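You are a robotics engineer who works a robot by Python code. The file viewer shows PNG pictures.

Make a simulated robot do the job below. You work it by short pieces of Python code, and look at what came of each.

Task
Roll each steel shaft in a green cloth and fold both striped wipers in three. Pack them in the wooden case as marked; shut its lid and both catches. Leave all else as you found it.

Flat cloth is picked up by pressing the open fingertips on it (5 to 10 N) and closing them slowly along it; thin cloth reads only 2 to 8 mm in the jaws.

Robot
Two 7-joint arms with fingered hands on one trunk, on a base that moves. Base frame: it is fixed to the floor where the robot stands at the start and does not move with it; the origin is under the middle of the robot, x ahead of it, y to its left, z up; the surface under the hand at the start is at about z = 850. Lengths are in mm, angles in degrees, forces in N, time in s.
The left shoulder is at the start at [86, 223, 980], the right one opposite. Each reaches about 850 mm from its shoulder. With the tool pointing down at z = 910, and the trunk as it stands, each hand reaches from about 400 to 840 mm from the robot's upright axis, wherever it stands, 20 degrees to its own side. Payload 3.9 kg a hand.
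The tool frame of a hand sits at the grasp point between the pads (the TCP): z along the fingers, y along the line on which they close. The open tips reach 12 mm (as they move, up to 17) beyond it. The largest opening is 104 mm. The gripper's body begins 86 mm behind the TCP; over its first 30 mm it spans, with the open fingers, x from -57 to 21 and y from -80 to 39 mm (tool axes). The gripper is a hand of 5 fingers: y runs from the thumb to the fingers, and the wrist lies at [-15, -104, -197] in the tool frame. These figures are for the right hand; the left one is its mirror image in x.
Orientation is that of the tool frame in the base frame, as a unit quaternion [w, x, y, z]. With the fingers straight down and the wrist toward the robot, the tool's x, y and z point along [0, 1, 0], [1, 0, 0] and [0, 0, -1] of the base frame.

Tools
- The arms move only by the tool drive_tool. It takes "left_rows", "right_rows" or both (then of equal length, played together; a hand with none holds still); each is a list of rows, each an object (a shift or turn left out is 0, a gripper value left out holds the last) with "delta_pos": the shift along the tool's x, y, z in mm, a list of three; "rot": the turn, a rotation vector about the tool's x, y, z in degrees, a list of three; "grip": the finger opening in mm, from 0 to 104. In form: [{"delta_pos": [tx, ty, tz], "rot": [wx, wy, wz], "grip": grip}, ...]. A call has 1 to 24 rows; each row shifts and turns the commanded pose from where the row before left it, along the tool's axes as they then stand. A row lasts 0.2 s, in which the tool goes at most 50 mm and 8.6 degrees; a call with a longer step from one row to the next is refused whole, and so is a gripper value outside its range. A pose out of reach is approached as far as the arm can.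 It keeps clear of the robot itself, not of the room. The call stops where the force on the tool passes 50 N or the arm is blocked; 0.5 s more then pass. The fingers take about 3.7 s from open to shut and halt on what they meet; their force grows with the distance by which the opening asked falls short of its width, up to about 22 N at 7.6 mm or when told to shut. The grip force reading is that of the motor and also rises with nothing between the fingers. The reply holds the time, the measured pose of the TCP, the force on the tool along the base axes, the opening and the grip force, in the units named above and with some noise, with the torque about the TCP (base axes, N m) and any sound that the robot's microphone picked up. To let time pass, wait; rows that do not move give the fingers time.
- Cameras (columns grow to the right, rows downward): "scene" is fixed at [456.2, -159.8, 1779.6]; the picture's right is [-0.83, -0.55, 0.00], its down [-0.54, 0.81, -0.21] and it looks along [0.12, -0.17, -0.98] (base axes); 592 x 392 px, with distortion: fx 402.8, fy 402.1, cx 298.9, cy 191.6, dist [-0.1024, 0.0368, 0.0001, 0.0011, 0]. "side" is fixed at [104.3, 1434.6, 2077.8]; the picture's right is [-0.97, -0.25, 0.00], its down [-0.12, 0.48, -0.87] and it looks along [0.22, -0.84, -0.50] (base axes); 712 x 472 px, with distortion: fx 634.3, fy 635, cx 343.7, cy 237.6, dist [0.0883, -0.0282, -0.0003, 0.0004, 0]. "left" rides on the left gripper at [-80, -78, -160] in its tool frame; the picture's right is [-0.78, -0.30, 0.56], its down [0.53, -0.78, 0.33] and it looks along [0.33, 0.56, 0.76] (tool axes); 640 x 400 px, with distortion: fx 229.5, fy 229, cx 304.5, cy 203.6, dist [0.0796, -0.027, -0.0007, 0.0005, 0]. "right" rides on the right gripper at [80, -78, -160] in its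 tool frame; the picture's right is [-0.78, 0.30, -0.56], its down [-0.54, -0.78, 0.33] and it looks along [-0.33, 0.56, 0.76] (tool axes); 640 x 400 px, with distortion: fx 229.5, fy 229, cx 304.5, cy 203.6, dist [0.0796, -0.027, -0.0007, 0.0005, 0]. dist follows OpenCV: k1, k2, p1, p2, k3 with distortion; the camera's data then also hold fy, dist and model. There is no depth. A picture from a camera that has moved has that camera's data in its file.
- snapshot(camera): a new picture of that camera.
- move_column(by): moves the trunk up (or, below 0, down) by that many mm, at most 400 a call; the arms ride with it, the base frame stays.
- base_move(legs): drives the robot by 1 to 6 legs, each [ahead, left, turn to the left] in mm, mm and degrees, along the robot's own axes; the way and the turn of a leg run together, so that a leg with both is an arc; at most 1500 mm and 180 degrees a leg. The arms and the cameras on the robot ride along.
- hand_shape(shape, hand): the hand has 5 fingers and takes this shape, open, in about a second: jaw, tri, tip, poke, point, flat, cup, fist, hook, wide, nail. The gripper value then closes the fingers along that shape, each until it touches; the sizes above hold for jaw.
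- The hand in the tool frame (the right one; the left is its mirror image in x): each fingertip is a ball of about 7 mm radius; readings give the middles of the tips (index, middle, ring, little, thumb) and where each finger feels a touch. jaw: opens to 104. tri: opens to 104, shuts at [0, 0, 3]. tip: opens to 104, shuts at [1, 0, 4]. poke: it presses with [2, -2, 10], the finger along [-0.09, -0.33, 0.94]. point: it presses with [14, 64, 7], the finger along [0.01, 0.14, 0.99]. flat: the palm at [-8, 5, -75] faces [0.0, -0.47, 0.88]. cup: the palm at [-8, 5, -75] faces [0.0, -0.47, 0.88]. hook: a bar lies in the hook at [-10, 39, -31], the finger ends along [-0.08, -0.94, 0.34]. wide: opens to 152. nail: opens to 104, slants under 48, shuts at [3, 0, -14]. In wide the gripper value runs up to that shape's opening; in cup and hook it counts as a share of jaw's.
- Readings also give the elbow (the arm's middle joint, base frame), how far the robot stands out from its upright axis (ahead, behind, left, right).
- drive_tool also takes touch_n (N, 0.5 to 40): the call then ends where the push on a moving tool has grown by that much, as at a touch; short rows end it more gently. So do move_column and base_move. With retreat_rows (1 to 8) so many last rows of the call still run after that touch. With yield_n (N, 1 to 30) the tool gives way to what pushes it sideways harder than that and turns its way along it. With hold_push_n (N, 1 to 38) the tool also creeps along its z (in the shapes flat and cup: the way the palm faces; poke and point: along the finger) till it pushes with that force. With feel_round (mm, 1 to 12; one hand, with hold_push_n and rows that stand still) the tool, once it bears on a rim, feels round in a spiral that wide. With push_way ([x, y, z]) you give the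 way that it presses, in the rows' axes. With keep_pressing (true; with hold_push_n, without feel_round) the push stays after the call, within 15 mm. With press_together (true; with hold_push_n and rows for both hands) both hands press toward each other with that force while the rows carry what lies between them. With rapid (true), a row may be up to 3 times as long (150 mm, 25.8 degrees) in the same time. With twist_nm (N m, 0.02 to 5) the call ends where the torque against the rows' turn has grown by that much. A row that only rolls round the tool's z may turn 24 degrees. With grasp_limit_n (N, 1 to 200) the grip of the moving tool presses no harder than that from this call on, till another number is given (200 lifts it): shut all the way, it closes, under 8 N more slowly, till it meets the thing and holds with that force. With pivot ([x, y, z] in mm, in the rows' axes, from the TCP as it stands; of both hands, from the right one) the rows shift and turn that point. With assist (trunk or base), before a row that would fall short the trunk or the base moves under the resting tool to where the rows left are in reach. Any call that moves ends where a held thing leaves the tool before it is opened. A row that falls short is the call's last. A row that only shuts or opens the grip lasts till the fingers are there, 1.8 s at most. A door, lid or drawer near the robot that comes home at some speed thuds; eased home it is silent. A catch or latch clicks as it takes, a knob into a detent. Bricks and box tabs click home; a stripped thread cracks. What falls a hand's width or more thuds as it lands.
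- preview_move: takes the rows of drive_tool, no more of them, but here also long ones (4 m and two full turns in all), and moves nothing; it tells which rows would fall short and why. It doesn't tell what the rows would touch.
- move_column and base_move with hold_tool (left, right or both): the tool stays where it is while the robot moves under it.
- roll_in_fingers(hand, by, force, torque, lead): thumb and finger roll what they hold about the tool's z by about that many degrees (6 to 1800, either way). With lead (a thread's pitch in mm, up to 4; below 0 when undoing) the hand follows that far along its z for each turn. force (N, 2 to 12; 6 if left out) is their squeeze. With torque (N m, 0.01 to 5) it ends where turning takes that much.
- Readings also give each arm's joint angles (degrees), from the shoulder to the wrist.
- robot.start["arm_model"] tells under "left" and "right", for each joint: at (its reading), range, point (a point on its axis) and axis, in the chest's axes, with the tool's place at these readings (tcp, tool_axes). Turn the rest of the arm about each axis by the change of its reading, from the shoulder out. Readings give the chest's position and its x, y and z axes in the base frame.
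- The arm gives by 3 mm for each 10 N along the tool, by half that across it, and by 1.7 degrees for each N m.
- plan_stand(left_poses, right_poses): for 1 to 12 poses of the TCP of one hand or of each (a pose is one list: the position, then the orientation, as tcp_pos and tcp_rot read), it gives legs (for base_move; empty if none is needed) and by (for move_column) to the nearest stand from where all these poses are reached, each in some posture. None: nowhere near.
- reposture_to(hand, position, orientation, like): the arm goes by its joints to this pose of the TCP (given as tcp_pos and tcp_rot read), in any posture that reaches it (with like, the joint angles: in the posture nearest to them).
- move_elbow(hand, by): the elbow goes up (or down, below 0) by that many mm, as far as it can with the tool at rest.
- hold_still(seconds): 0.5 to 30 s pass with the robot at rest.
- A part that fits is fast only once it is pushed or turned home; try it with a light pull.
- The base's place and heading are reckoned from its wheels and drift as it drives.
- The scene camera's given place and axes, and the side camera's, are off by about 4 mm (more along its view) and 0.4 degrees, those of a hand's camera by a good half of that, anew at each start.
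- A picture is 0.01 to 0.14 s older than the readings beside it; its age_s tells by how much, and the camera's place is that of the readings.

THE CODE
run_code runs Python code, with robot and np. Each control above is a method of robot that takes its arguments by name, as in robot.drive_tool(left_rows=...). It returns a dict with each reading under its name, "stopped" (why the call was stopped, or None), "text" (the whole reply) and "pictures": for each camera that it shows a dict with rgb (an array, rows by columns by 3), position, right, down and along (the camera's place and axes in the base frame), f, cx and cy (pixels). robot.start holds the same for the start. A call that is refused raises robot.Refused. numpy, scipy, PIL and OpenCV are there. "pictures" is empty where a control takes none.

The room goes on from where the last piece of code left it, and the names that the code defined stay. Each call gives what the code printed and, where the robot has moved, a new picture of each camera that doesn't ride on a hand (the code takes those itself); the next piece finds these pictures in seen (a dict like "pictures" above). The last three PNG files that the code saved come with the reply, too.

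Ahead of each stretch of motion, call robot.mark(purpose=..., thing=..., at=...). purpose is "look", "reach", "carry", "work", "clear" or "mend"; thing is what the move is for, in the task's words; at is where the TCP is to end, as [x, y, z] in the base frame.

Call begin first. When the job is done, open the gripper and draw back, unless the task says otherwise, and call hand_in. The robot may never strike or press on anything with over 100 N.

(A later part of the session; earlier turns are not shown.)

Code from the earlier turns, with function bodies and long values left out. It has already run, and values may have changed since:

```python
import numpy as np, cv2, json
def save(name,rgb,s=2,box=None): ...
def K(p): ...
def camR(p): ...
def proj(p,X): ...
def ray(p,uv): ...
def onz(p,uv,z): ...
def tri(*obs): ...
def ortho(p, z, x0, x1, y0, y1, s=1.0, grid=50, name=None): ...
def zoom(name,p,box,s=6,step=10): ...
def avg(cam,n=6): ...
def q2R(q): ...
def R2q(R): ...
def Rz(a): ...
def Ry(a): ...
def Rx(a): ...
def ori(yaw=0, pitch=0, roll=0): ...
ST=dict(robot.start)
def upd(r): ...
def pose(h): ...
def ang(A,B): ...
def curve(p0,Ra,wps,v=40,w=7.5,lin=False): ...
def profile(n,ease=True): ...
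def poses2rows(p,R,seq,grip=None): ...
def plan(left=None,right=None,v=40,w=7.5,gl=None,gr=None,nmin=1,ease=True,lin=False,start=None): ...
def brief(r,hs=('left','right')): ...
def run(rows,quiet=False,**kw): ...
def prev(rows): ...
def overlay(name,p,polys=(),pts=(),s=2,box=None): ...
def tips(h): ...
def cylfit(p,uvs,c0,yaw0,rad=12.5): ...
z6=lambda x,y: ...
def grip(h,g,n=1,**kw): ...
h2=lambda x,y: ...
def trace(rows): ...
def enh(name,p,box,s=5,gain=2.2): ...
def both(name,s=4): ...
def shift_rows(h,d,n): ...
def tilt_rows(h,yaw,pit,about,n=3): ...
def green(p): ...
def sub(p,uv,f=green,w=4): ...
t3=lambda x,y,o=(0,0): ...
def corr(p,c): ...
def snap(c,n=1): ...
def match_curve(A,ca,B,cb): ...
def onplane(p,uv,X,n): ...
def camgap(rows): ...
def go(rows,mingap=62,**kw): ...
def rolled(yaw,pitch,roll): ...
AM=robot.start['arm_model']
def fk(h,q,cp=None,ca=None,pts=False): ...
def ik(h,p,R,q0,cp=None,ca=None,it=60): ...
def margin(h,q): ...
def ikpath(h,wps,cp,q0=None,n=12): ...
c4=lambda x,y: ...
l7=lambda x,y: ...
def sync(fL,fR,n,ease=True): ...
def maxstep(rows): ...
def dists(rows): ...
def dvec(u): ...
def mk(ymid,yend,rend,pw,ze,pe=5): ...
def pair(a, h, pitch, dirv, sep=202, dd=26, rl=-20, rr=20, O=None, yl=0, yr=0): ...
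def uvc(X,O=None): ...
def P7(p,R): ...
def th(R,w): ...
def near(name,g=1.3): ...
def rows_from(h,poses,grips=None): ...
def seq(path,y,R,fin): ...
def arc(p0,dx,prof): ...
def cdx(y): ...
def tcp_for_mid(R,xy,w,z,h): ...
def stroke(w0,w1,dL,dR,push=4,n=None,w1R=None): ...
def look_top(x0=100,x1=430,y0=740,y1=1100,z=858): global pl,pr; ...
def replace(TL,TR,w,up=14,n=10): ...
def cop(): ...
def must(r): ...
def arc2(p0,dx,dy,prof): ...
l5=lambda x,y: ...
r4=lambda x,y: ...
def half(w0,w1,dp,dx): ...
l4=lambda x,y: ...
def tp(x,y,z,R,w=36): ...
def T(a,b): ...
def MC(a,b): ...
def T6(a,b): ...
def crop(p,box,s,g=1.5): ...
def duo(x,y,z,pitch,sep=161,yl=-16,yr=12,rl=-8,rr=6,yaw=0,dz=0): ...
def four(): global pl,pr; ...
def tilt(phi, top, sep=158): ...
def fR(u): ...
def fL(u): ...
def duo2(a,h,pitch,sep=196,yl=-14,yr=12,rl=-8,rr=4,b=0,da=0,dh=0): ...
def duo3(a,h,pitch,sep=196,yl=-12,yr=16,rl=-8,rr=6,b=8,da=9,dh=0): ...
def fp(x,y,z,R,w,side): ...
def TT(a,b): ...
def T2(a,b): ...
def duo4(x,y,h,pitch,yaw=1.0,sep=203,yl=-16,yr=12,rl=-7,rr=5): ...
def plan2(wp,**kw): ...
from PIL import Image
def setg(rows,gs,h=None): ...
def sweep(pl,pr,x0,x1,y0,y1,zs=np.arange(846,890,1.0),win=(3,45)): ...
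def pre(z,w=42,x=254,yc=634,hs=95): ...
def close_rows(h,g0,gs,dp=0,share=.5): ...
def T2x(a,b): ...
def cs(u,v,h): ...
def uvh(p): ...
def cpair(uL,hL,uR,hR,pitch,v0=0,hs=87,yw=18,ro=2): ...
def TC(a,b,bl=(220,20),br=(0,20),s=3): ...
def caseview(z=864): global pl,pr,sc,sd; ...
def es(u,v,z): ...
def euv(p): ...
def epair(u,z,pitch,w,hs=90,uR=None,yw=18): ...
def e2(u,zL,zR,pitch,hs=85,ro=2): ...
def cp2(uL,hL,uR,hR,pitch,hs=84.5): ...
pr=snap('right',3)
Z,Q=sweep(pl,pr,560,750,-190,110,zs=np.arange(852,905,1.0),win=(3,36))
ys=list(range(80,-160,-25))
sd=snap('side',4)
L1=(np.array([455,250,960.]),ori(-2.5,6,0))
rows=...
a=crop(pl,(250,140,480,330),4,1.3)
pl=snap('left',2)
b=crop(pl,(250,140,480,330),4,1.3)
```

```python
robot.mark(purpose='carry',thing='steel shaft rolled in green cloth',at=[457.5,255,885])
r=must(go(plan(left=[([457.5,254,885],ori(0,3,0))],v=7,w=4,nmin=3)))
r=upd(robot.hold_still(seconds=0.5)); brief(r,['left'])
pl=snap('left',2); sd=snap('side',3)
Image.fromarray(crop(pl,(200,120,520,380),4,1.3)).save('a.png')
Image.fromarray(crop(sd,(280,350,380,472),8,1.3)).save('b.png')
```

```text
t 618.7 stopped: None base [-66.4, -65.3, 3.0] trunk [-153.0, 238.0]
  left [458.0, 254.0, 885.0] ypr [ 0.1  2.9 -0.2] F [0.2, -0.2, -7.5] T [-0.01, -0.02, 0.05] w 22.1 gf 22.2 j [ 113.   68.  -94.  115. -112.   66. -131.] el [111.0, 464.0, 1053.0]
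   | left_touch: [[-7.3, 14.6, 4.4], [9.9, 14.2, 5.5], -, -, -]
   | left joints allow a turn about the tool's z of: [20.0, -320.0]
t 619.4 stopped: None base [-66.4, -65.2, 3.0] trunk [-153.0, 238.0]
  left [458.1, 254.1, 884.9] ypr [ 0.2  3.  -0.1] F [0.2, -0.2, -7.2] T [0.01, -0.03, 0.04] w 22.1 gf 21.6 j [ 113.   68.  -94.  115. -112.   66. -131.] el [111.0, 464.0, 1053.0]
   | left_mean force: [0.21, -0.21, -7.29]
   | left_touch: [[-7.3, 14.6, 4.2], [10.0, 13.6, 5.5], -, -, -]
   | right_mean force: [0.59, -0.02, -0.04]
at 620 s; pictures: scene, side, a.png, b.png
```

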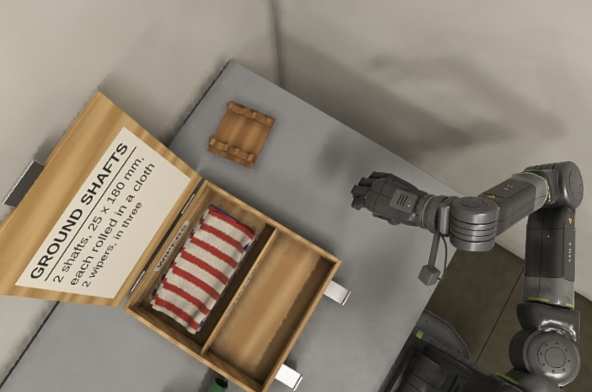

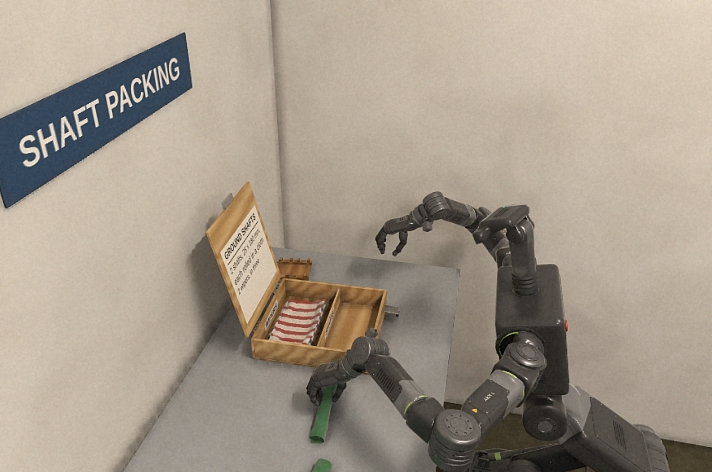

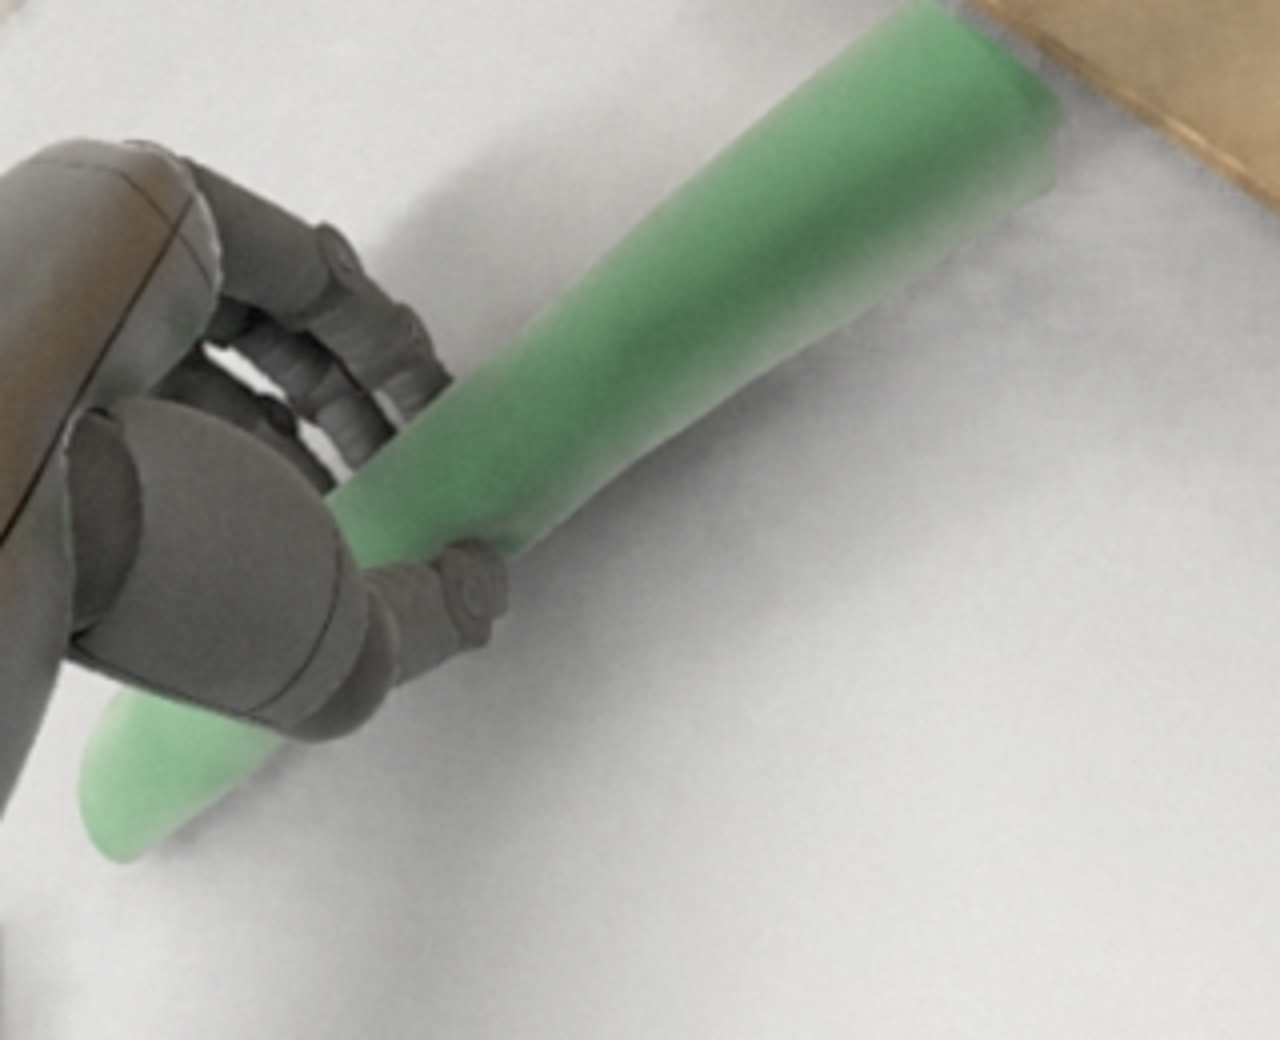

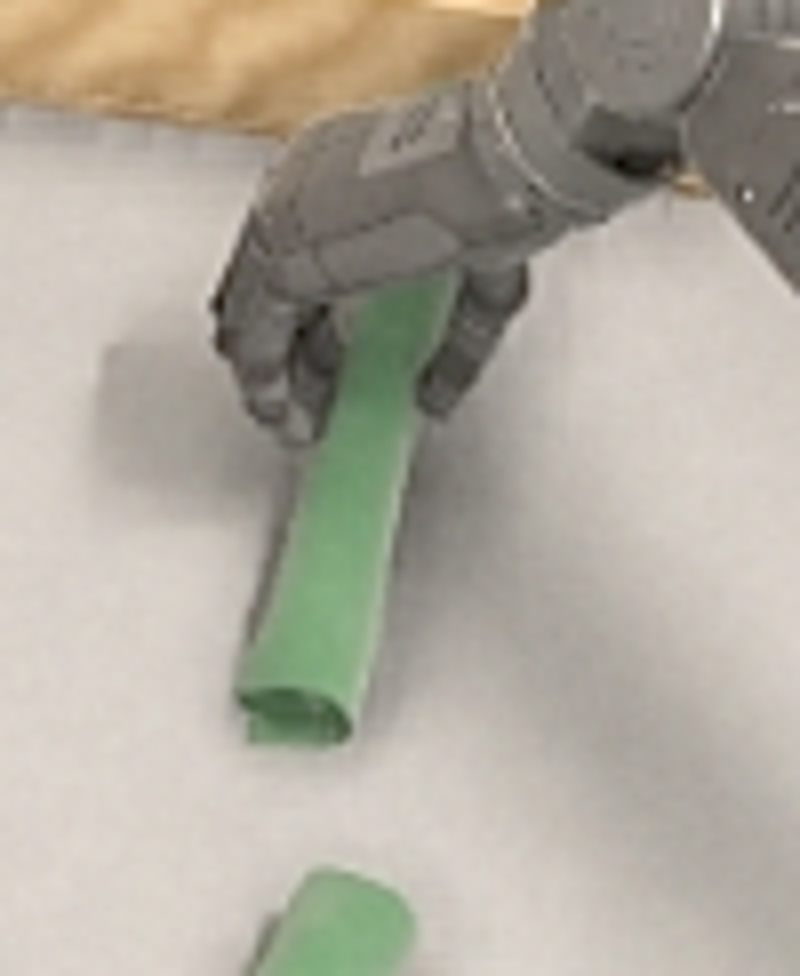

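```python
sc=snap('scene',4)
print('left end',tri((sd,(316.5,438.8)),(pl,(229,318))))
Image.fromarray(crop(sc,(190,352,260,392),12,1.3)).save('b.png')
for u in [(447,137)]:
    d=ray(pl,u); 
    for y in(128,132,136): print(y,(pl['position']+d*(y-pl['position'][1])/d[1]).round(1))
print(pl['position'])
for z in (866,885,900):
    pass
a=[ortho(pl,z,410,510,110,400,3,grid=25) for z in(868,885,900)]
Image.fromarray(np.vstack(a)).save('c.png')
```

```text
left end (array([445.9, 371.9, 869.2]), array([3.6, 3.6]))
128 [480.  128.  875.5]
132 [470.9 132.  889.1]
136 [461.9 136.  902.7]
[ 371.43842747  175.97054722 1038.60460032]
at 620 s; pictures: b.png, c.png
```

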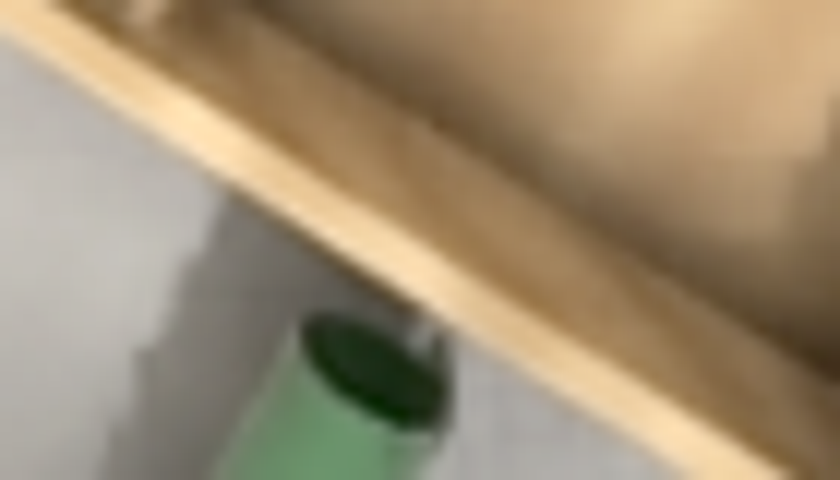

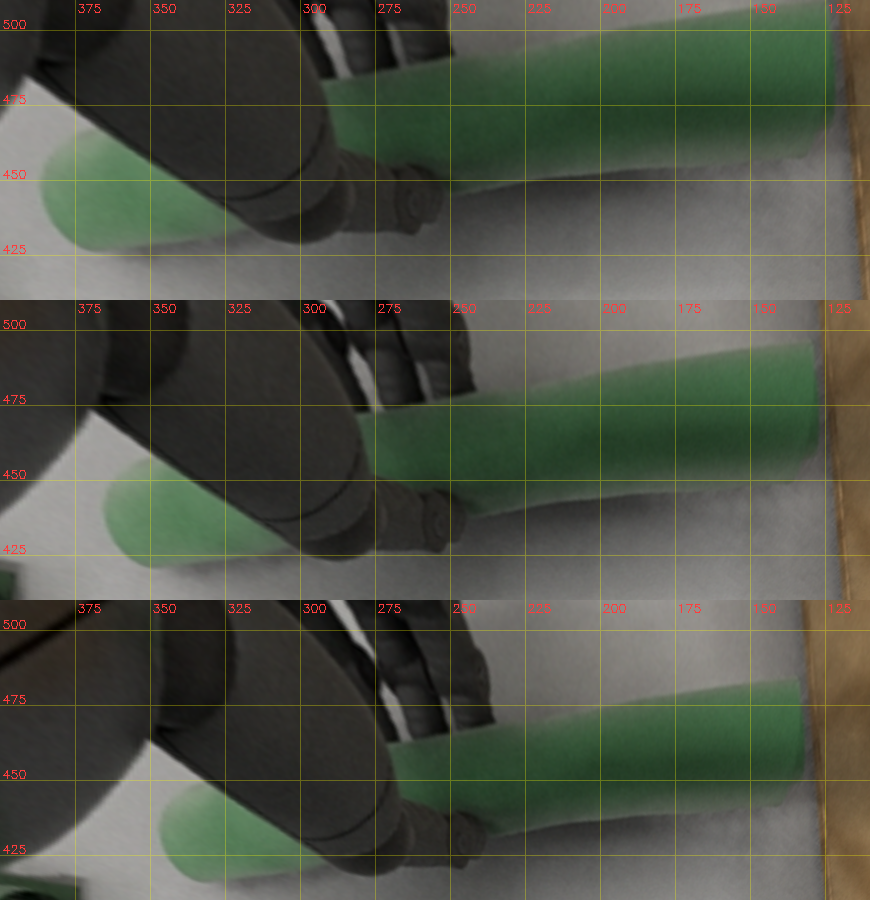

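```python
r=must(go(plan(left=[([457.5,255,900],ori(0,3,0))],v=6,w=4,nmin=3)))
r=upd(robot.hold_still(seconds=0.5)); brief(r,['left'])
pl=snap('left',2); sd=snap('side',3)
Image.fromarray(crop(pl,(200,100,520,360),4,1.3)).save('a.png')
Image.fromarray(crop(sd,(280,350,380,472),8,1.3)).save('b.png')
```

```text
t 621.0 stopped: None base [-66.4, -65.2, 3.0] trunk [-153.0, 238.0]
  left [457.1, 254.6, 899.6] ypr [ 0.2  3.  -0.1] F [0.5, 0.3, -6.6] T [-0.02, 0.03, 0.01] w 21.6 gf 21.9 j [ 114.   68.  -93.  114. -111.   68. -132.] el [111.0, 464.0, 1057.0]
   | left_touch: [[-7.2, 15.1, 3.9], -, -, -, -]
   | left joints allow a turn about the tool's z of: [20.0, -320.0]
t 621.7 stopped: None base [-66.4, -65.3, 3.0] trunk [-153.0, 238.0]
  left [457.2, 254.7, 899.5] ypr [ 0.   2.9 -0.2] F [0.6, -0.1, -6.7] T [0.02, 0.03, 0.02] w 21.4 gf 21.7 j [ 114.   68.  -93.  114. -111.   68. -132.] el [111.0, 464.0, 1057.0]
   | left_mean force: [0.52, 0.03, -6.63]
   | left_touch: [[-6.2, 15.0, 5.2], -, -, -, -]
   | right_mean force: [0.59, 0.01, -0.02]
at 622 s; pictures: scene, side, a.png, b.png
```

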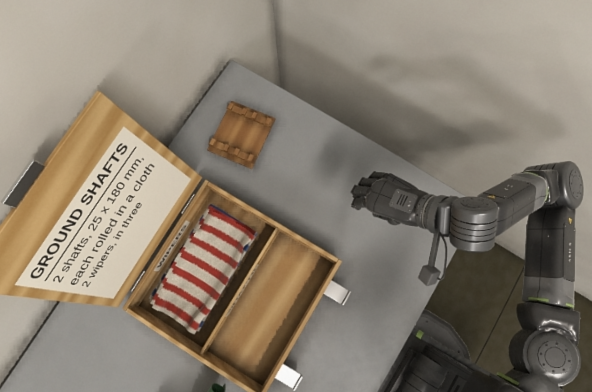

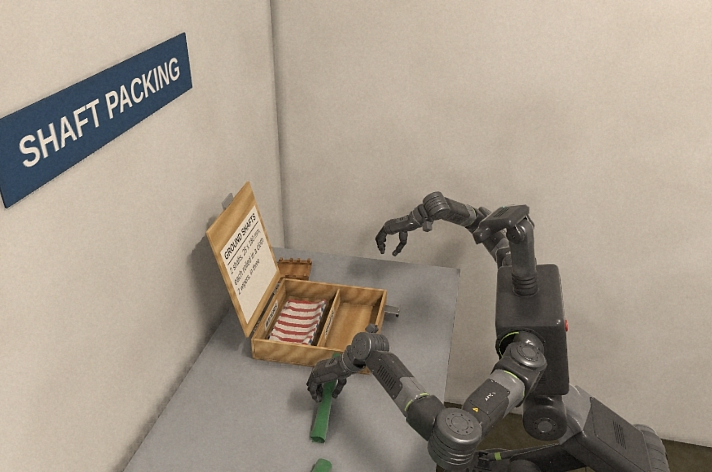

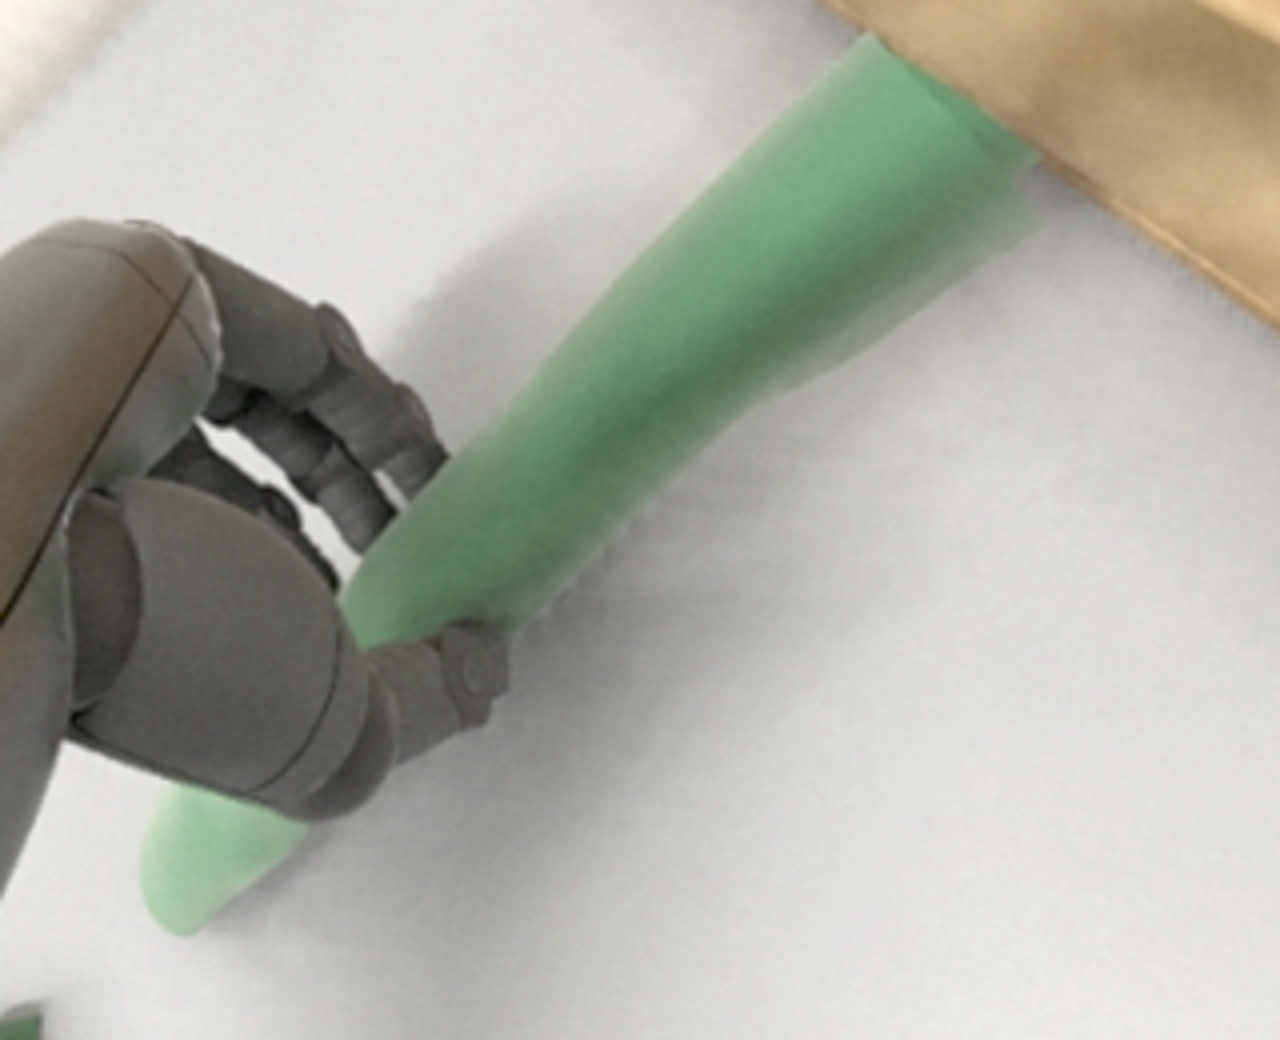

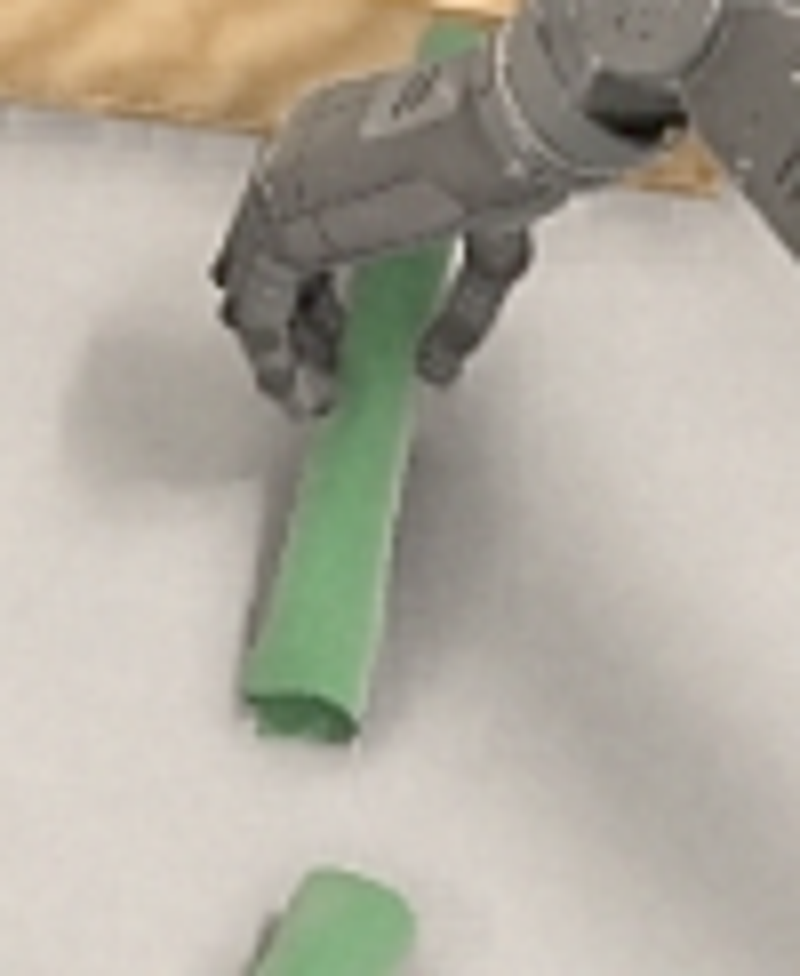

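```python
robot.mark(purpose='mend',thing='steel shaft rolled in green cloth',at=[457.5,266,866])
r=must(go(plan(left=[([457.5,257,876],ori(-1,3,0)),([457.5,266,869],ori(-3,3,0)),([457.5,268,866.3],ori(-3,3,0))],v=6,w=3,nmin=3)))
r=upd(robot.hold_still(seconds=0.5)); brief(r,['left'])
pl=snap('left',2); sd=snap('side',3)
Image.fromarray(crop(pl,(200,100,520,360),4,1.3)).save('a.png')
Image.fromarray(crop(sd,(280,350,380,472),8,1.3)).save('b.png')
def pq(p,R): return [float(x) for x in p]+[float(x) for x in R2q(R)]
print(robot.plan_stand(left_poses=[pq([457,341,868.5],ori(0,5,-18)),pq([457,341,990],ori(0,5,-18))],right_poses=[pq([457,217,868.5],ori(0,5,18)),pq([457,217,990],ori(0,5,18))])['text'])
cp=ST['chest position']
print(ikpath('right',[([450,0,1010],ori(5,10,8)),([457,217,960],ori(0,5,18)),([457,217,868.5],ori(0,5,18))],None))
print(ikpath('left',[([457,341,868.5],ori(0,5,-18)),([457,341,990],ori(0,5,-18)),([500,15,990],ori(4,20,-18)),([500,15,877],ori(4,5,-18))],None))
print(AM['right']['range'],AM['left']['range'])
```

```text
t 623.9 stopped: None base [-66.4, -65.3, 3.0] trunk [-153.0, 238.0]
  left [458.0, 266.9, 871.0] ypr [-3.   3.2  0.3] F [-0.6, -2.2, 4.3] T [0.1, 0.03, 0.04] w 19.1 gf 21.7 j [ 110.   70.  -94.  113. -112.   62. -136.] el [101.0, 469.0, 1045.0]
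   | left_touch: [[-8.7, 15.8, 5.5], -, -, -, -]
   | left joints allow a turn about the tool's z of: [20.0, -330.0]
t 624.4 stopped: None base [-66.4, -65.3, 3.0] trunk [-153.0, 238.0]
  left [457.9, 266.8, 871.0] ypr [-3.   3.2  0.3] F [-0.4, -2.1, 4.4] T [0.1, 0.05, 0.03] w 18.9 gf 22.6 j [ 110.   70.  -94.  113. -112.   62. -136.] el [101.0, 469.0, 1045.0]
   | left_mean force: [-0.47, -2.22, 4.25]
   | left_touch: [[-7.9, 15.5, 4.7], -, -, -, -]
   | right_mean force: [0.49, -0.02, -0.32]
legs: [[0.0, 75.0, 0.0]]
by: 0.0
(array([ 93., -17., -77.,  71.,  35., -83.,  92.]), np.float64(1.0), array([ 308., -154.,  984.]))
(array([ 108.,   37.,  -93.,  109., -124.,   64.,  -92.]), np.float64(1.0), array([ 248.,  357., 1055.]))
[[-66.0, 170.0], [-23.0, 147.0], [-147.0, 147.0], [2.0, 144.0], [-164.0, 164.0], [-115.0, 115.0], [-172.0, 172.0]] [[-66.0, 170.0], [-23.0, 147.0], [-147.0, 147.0], [2.0, 144.0], [-164.0, 164.0], [-115.0, 115.0], [-172.0, 172.0]]
at 624 s; pictures: scene, side, a.png, b.png
```

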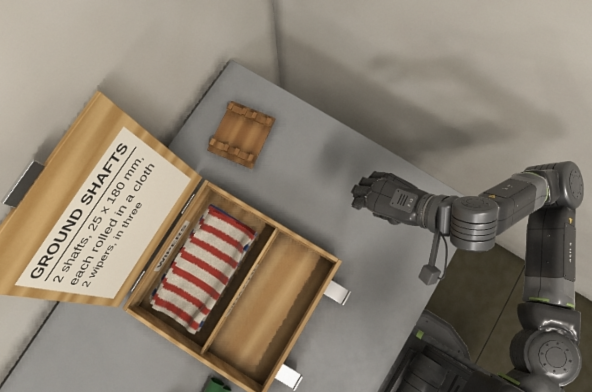

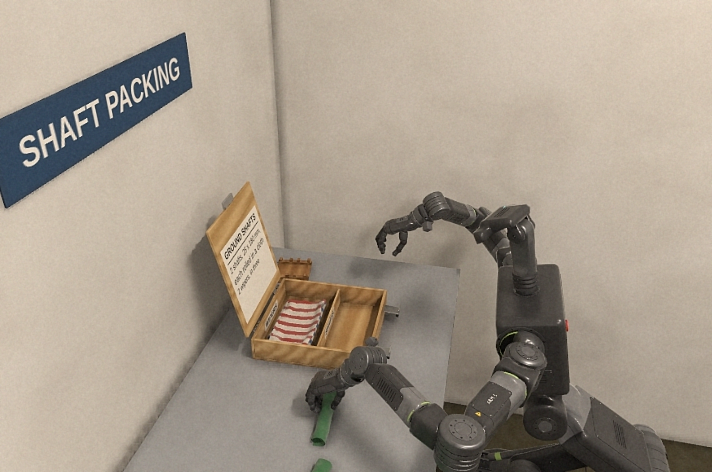

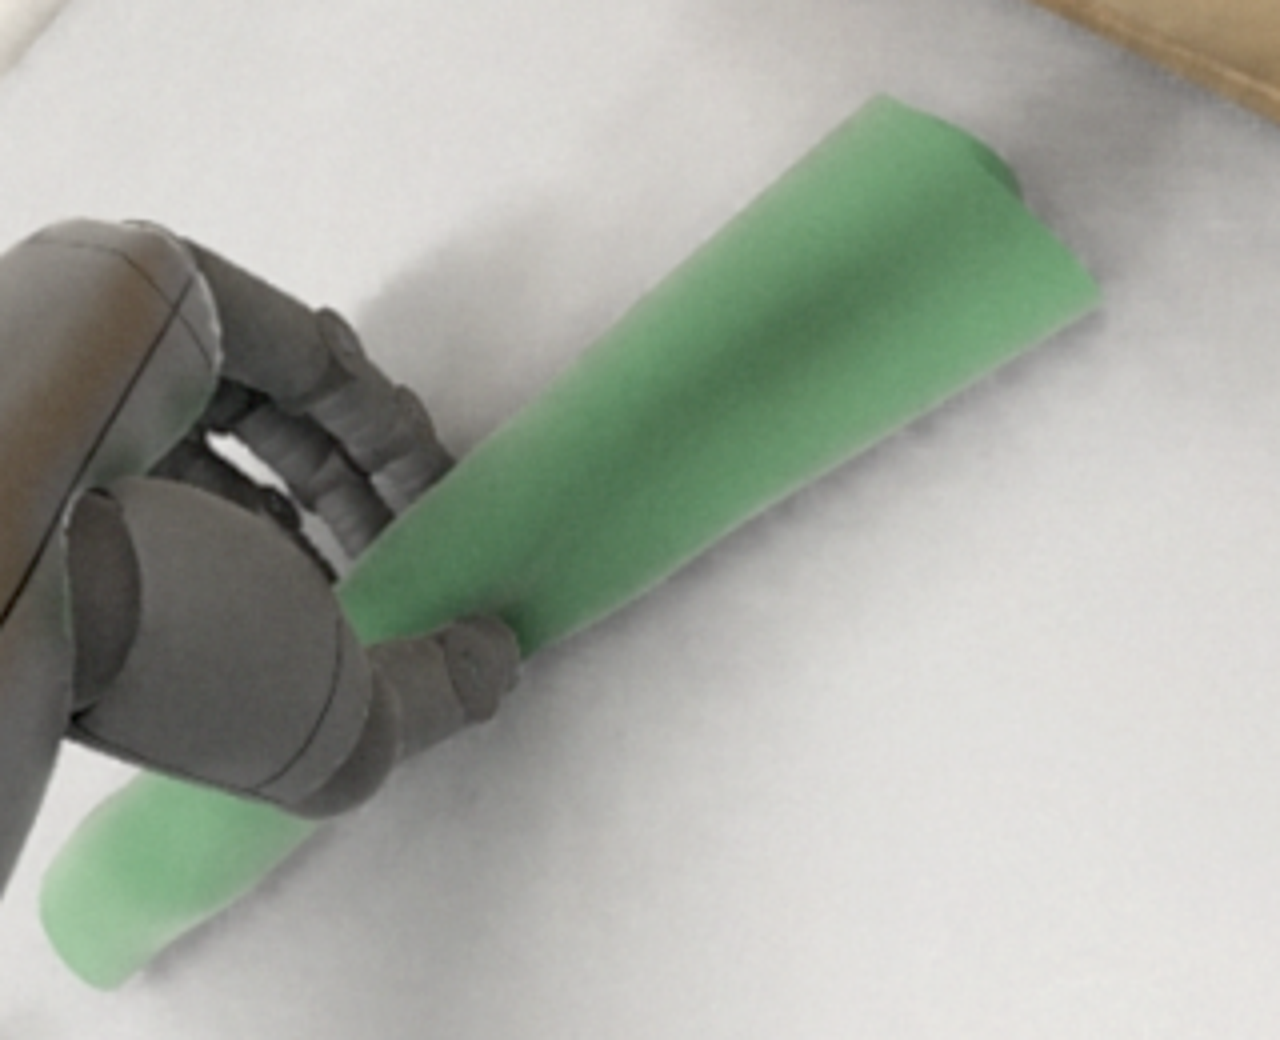

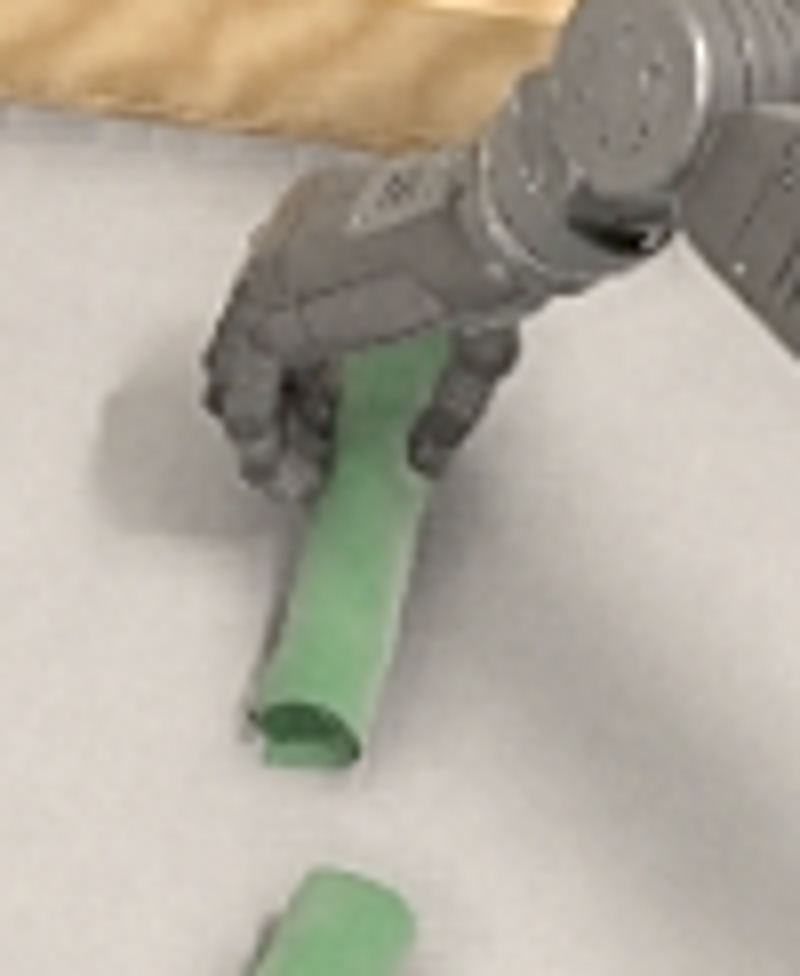

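```python
robot.mark(purpose='mend',thing='steel shaft rolled in green cloth',at=[457,338,935])
r=go(plan(left=[([457.5,267,871],ori(-3,3,0))],v=6,w=3,nmin=5,gl=52))
r=must(go(plan(left=[([457.5,275,900],ori(-2,4,-3)),([455,338,935],ori(0,5,-18))],v=18,w=4)))
pl=snap('left',3); sd=snap('side',4); sc=snap('scene',4)
Image.fromarray(crop(pl,(230,100,550,360),4,1.3)).save('a.png')
Image.fromarray(np.hstack([crop(sd,(280,350,380,472),8,1.3),cv2.resize(crop(sc,(190,352,260,392),12,1.3),(840,976))[:, :0]])).save('b.png')
ortho(pl,866,400,520,110,450,4,grid=25,name='c.png')
```

```text
t 627.6 stopped: None base [-66.4, -65.3, 3.0] trunk [-153.0, 238.0]
  left [457.3, 268.4, 866.7] ypr [-2.9  2.9  0.2] F [0.1, 0.0, 0.2] T [0.01, 0.03, 0.04] w 52.4 gf 0.2 j [ 110.   70.  -94.  114. -112.   62. -136.] el [99.0, 469.0, 1044.0]
   | left joints allow a turn about the tool's z of: [20.0, -330.0]
t 630.2 stopped: None base [-66.4, -65.3, 3.0] trunk [-153.0, 238.0]
  left [455.1, 338.1, 934.1] ypr [ -0.1   4.8 -18. ] F [-0.1, -0.4, 0.0] T [0.05, -0.01, 0.07] w 52.2 gf 0.1 j [ 111.   79.  -86.  100.  -84.   58. -158.] el [48.0, 484.0, 1040.0]
   | left joints allow a turn about the tool's z of: [10.0, -160.0]
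at 630 s; pictures: scene, side, a.png, b.png, c.png
```

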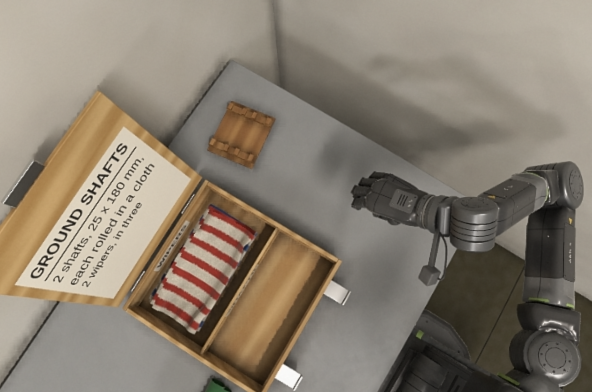

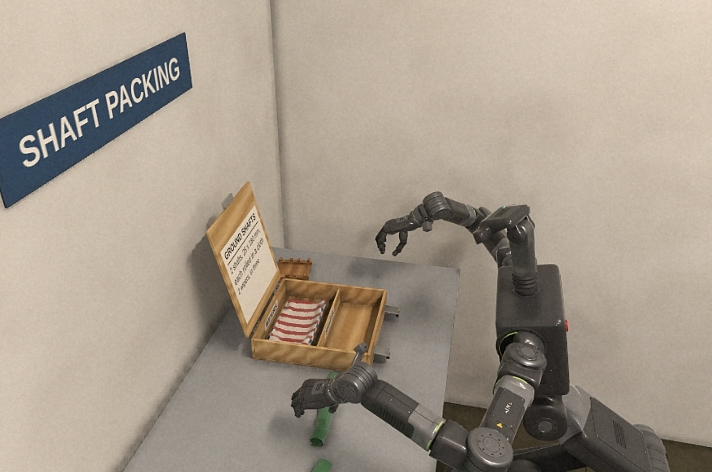

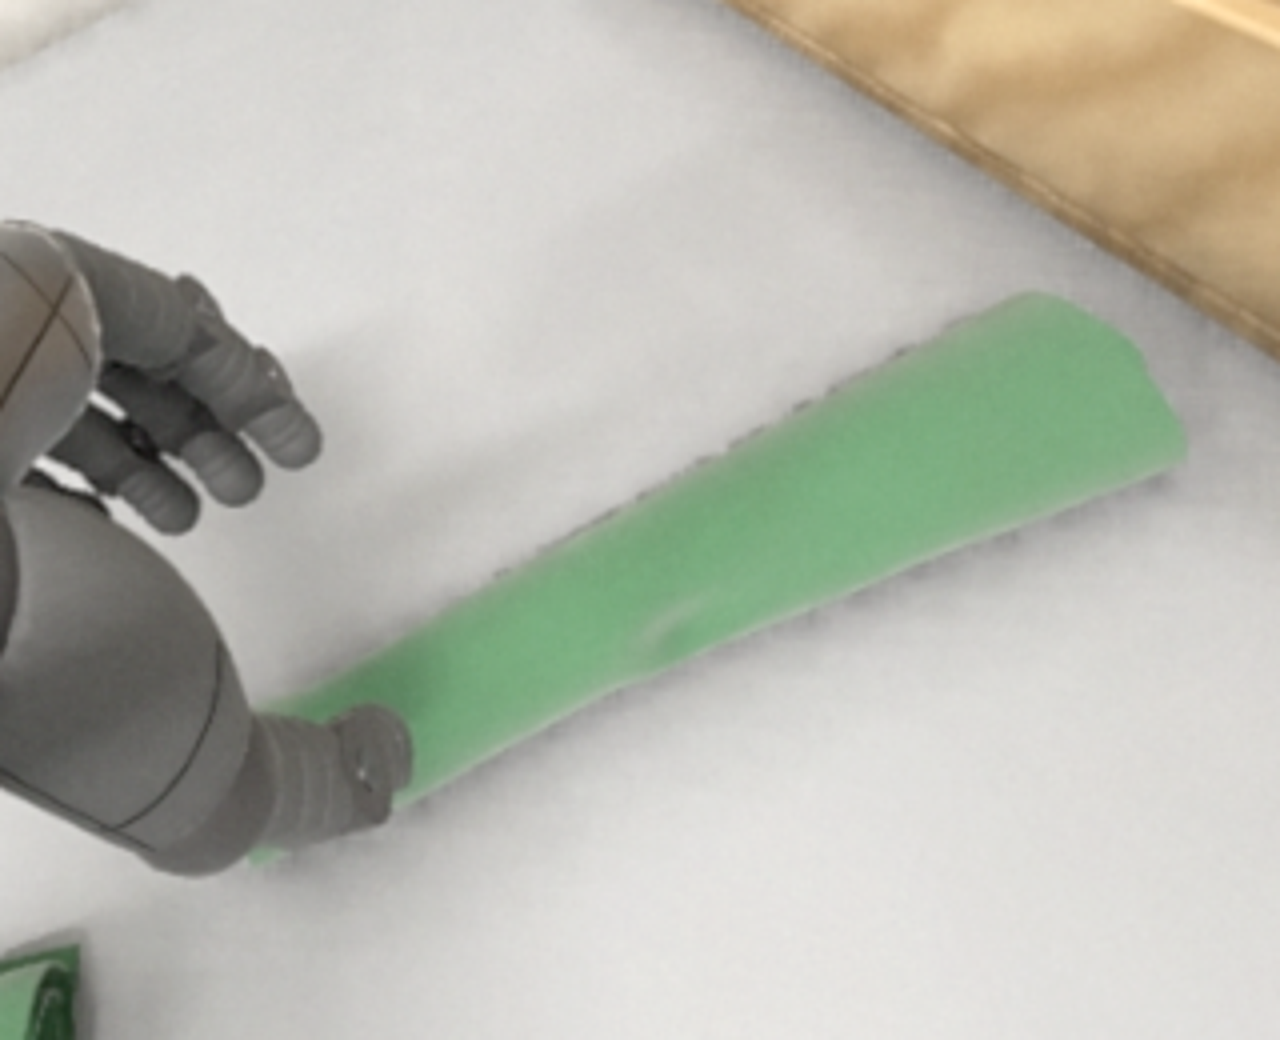

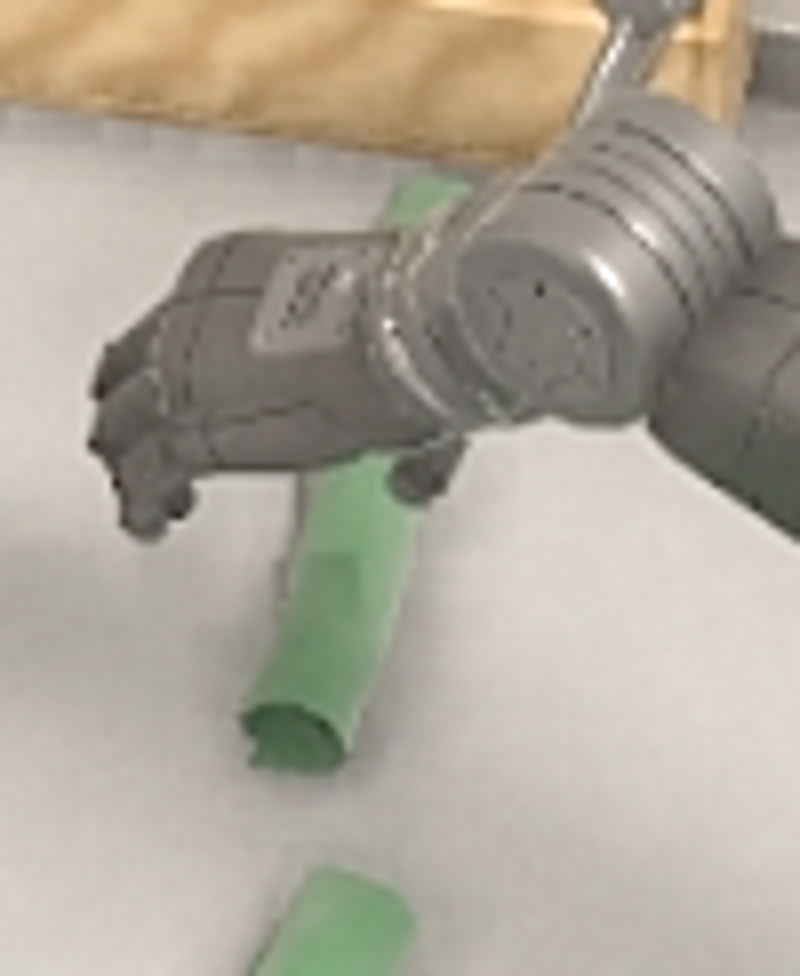

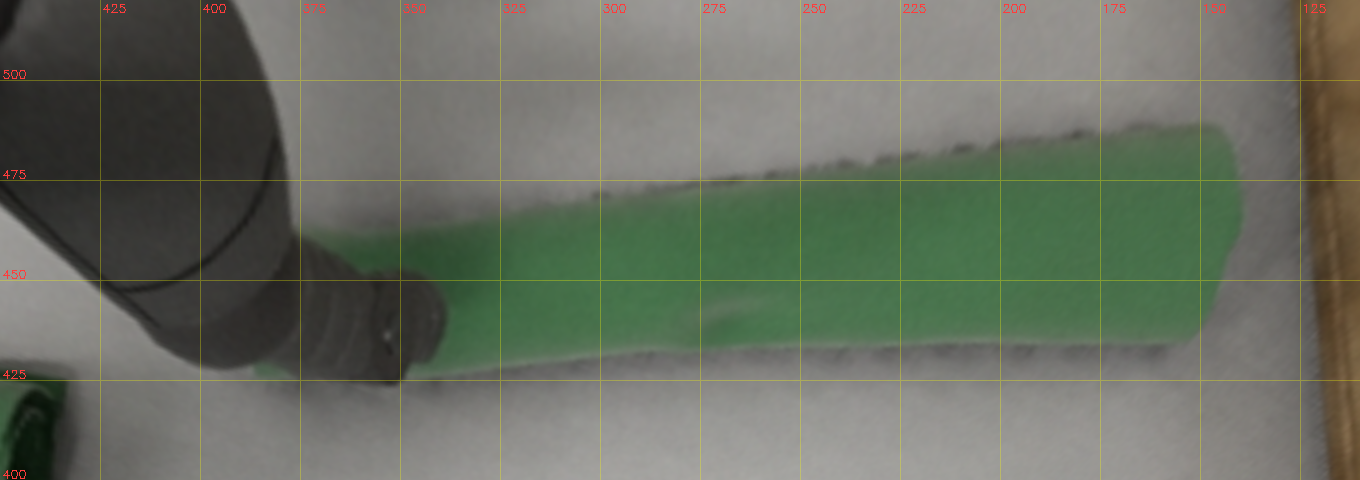

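```python
robot.mark(purpose='reach',thing='steel shaft rolled in green cloth',at=[468,212,925])
r=upd(robot.base_move(legs=[[0,180,0]],hold_tool='left')); brief(r)
def rp(c,yaw,z,pitch=5,hs=60,ro=18,du=0,duR=None):
    c=np.array([c[0],c[1],z],float); Rm=Rz(yaw)
    return (c+Rm@np.array([du,hs,0]),ori(yaw,pitch,-ro)),(c+Rm@np.array([du if duR is None else duR,-hs,0]),ori(yaw,pitch,ro))
a=rp((457,272),7.4,920,du=3,ro=19)
rows=plan(left=[a[0]],right=[([455,30,1000],ori(8,9,10)),([462,175,975],ori(7.4,6,19)),a[1]],v=30,w=4,gl=42,gr=42)
print(camgap(rows))
r=must(go(rows))
def rollview(x0=400,x1=520,y0=110,y1=450,z=866):
    global pl,pr
    pl=snap('left',3); pr=snap('right',3)
    Image.fromarray(np.vstack([ortho(pl,z,x0,x1,y0,y1,4,grid=25),ortho(pr,z,x0,x1,y0,y1,4,grid=25)])).save('c.png')
    Image.fromarray(np.vstack([crop(pl,(220,110,560,340),3,1.3),crop(pr,(50,110,390,340),3,1.3)])).save('a.png')
rollview()
```

```text
t 634.4 stopped: None base [-76.6, 111.8, 3.1] trunk [-154.0, 238.0]
  left [455.1, 335.4, 934.3] ypr [  0.    4.8 -18. ] F [0.1, 0.4, 0.0] T [-0.03, 0.02, 0.0] w 52.2 gf 0.1 j [ 114.   62.  -89.  115. -104.   60. -119.] el [128.0, 628.0, 1062.0]
  right [421.7, -152.2, 1000.6] ypr [ 8.4 11.9 -0.4] F [0.8, 0.8, -0.2] T [-0.08, 0.06, -0.04] w 25.5 gf 0.1 j [ 90.  71. -45. 125.  71. -86.  44.] el [139.0, -405.0, 1017.0]
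[393, 373, 348, 324, 300, 276, 253, 230, 206, 183, 159, 136, 112, 88, 76, 72]
t 638.6 stopped: None base [-76.6, 111.7, 3.1] trunk [-154.0, 238.0]
  left [452.1, 333.0, 920.1] ypr [  7.2   4.6 -19. ] F [-0.2, 0.3, 0.2] T [-0.01, 0.0, 0.02] w 42.6 gf 0.0 j [ 112.   62.  -90.  119. -112.   62. -107.] el [130.0, 627.0, 1059.1]
  right [468.3, 213.0, 919.5] ypr [ 7.5  5.3 18.8] F [0.7, 0.2, -0.3] T [-0.02, 0.06, 0.02] w 42.3 gf 0.1 j [ 90.  15. -64. 102.  46. -87.  78.] el [321.0, -157.0, 970.0]
   | left joints allow a turn about the tool's z of: [40.0, -320.0]
   | right joints allow a turn about the tool's z of: [140.0, -170.0]
at 639 s; pictures: scene, side, c.png, a.png
```

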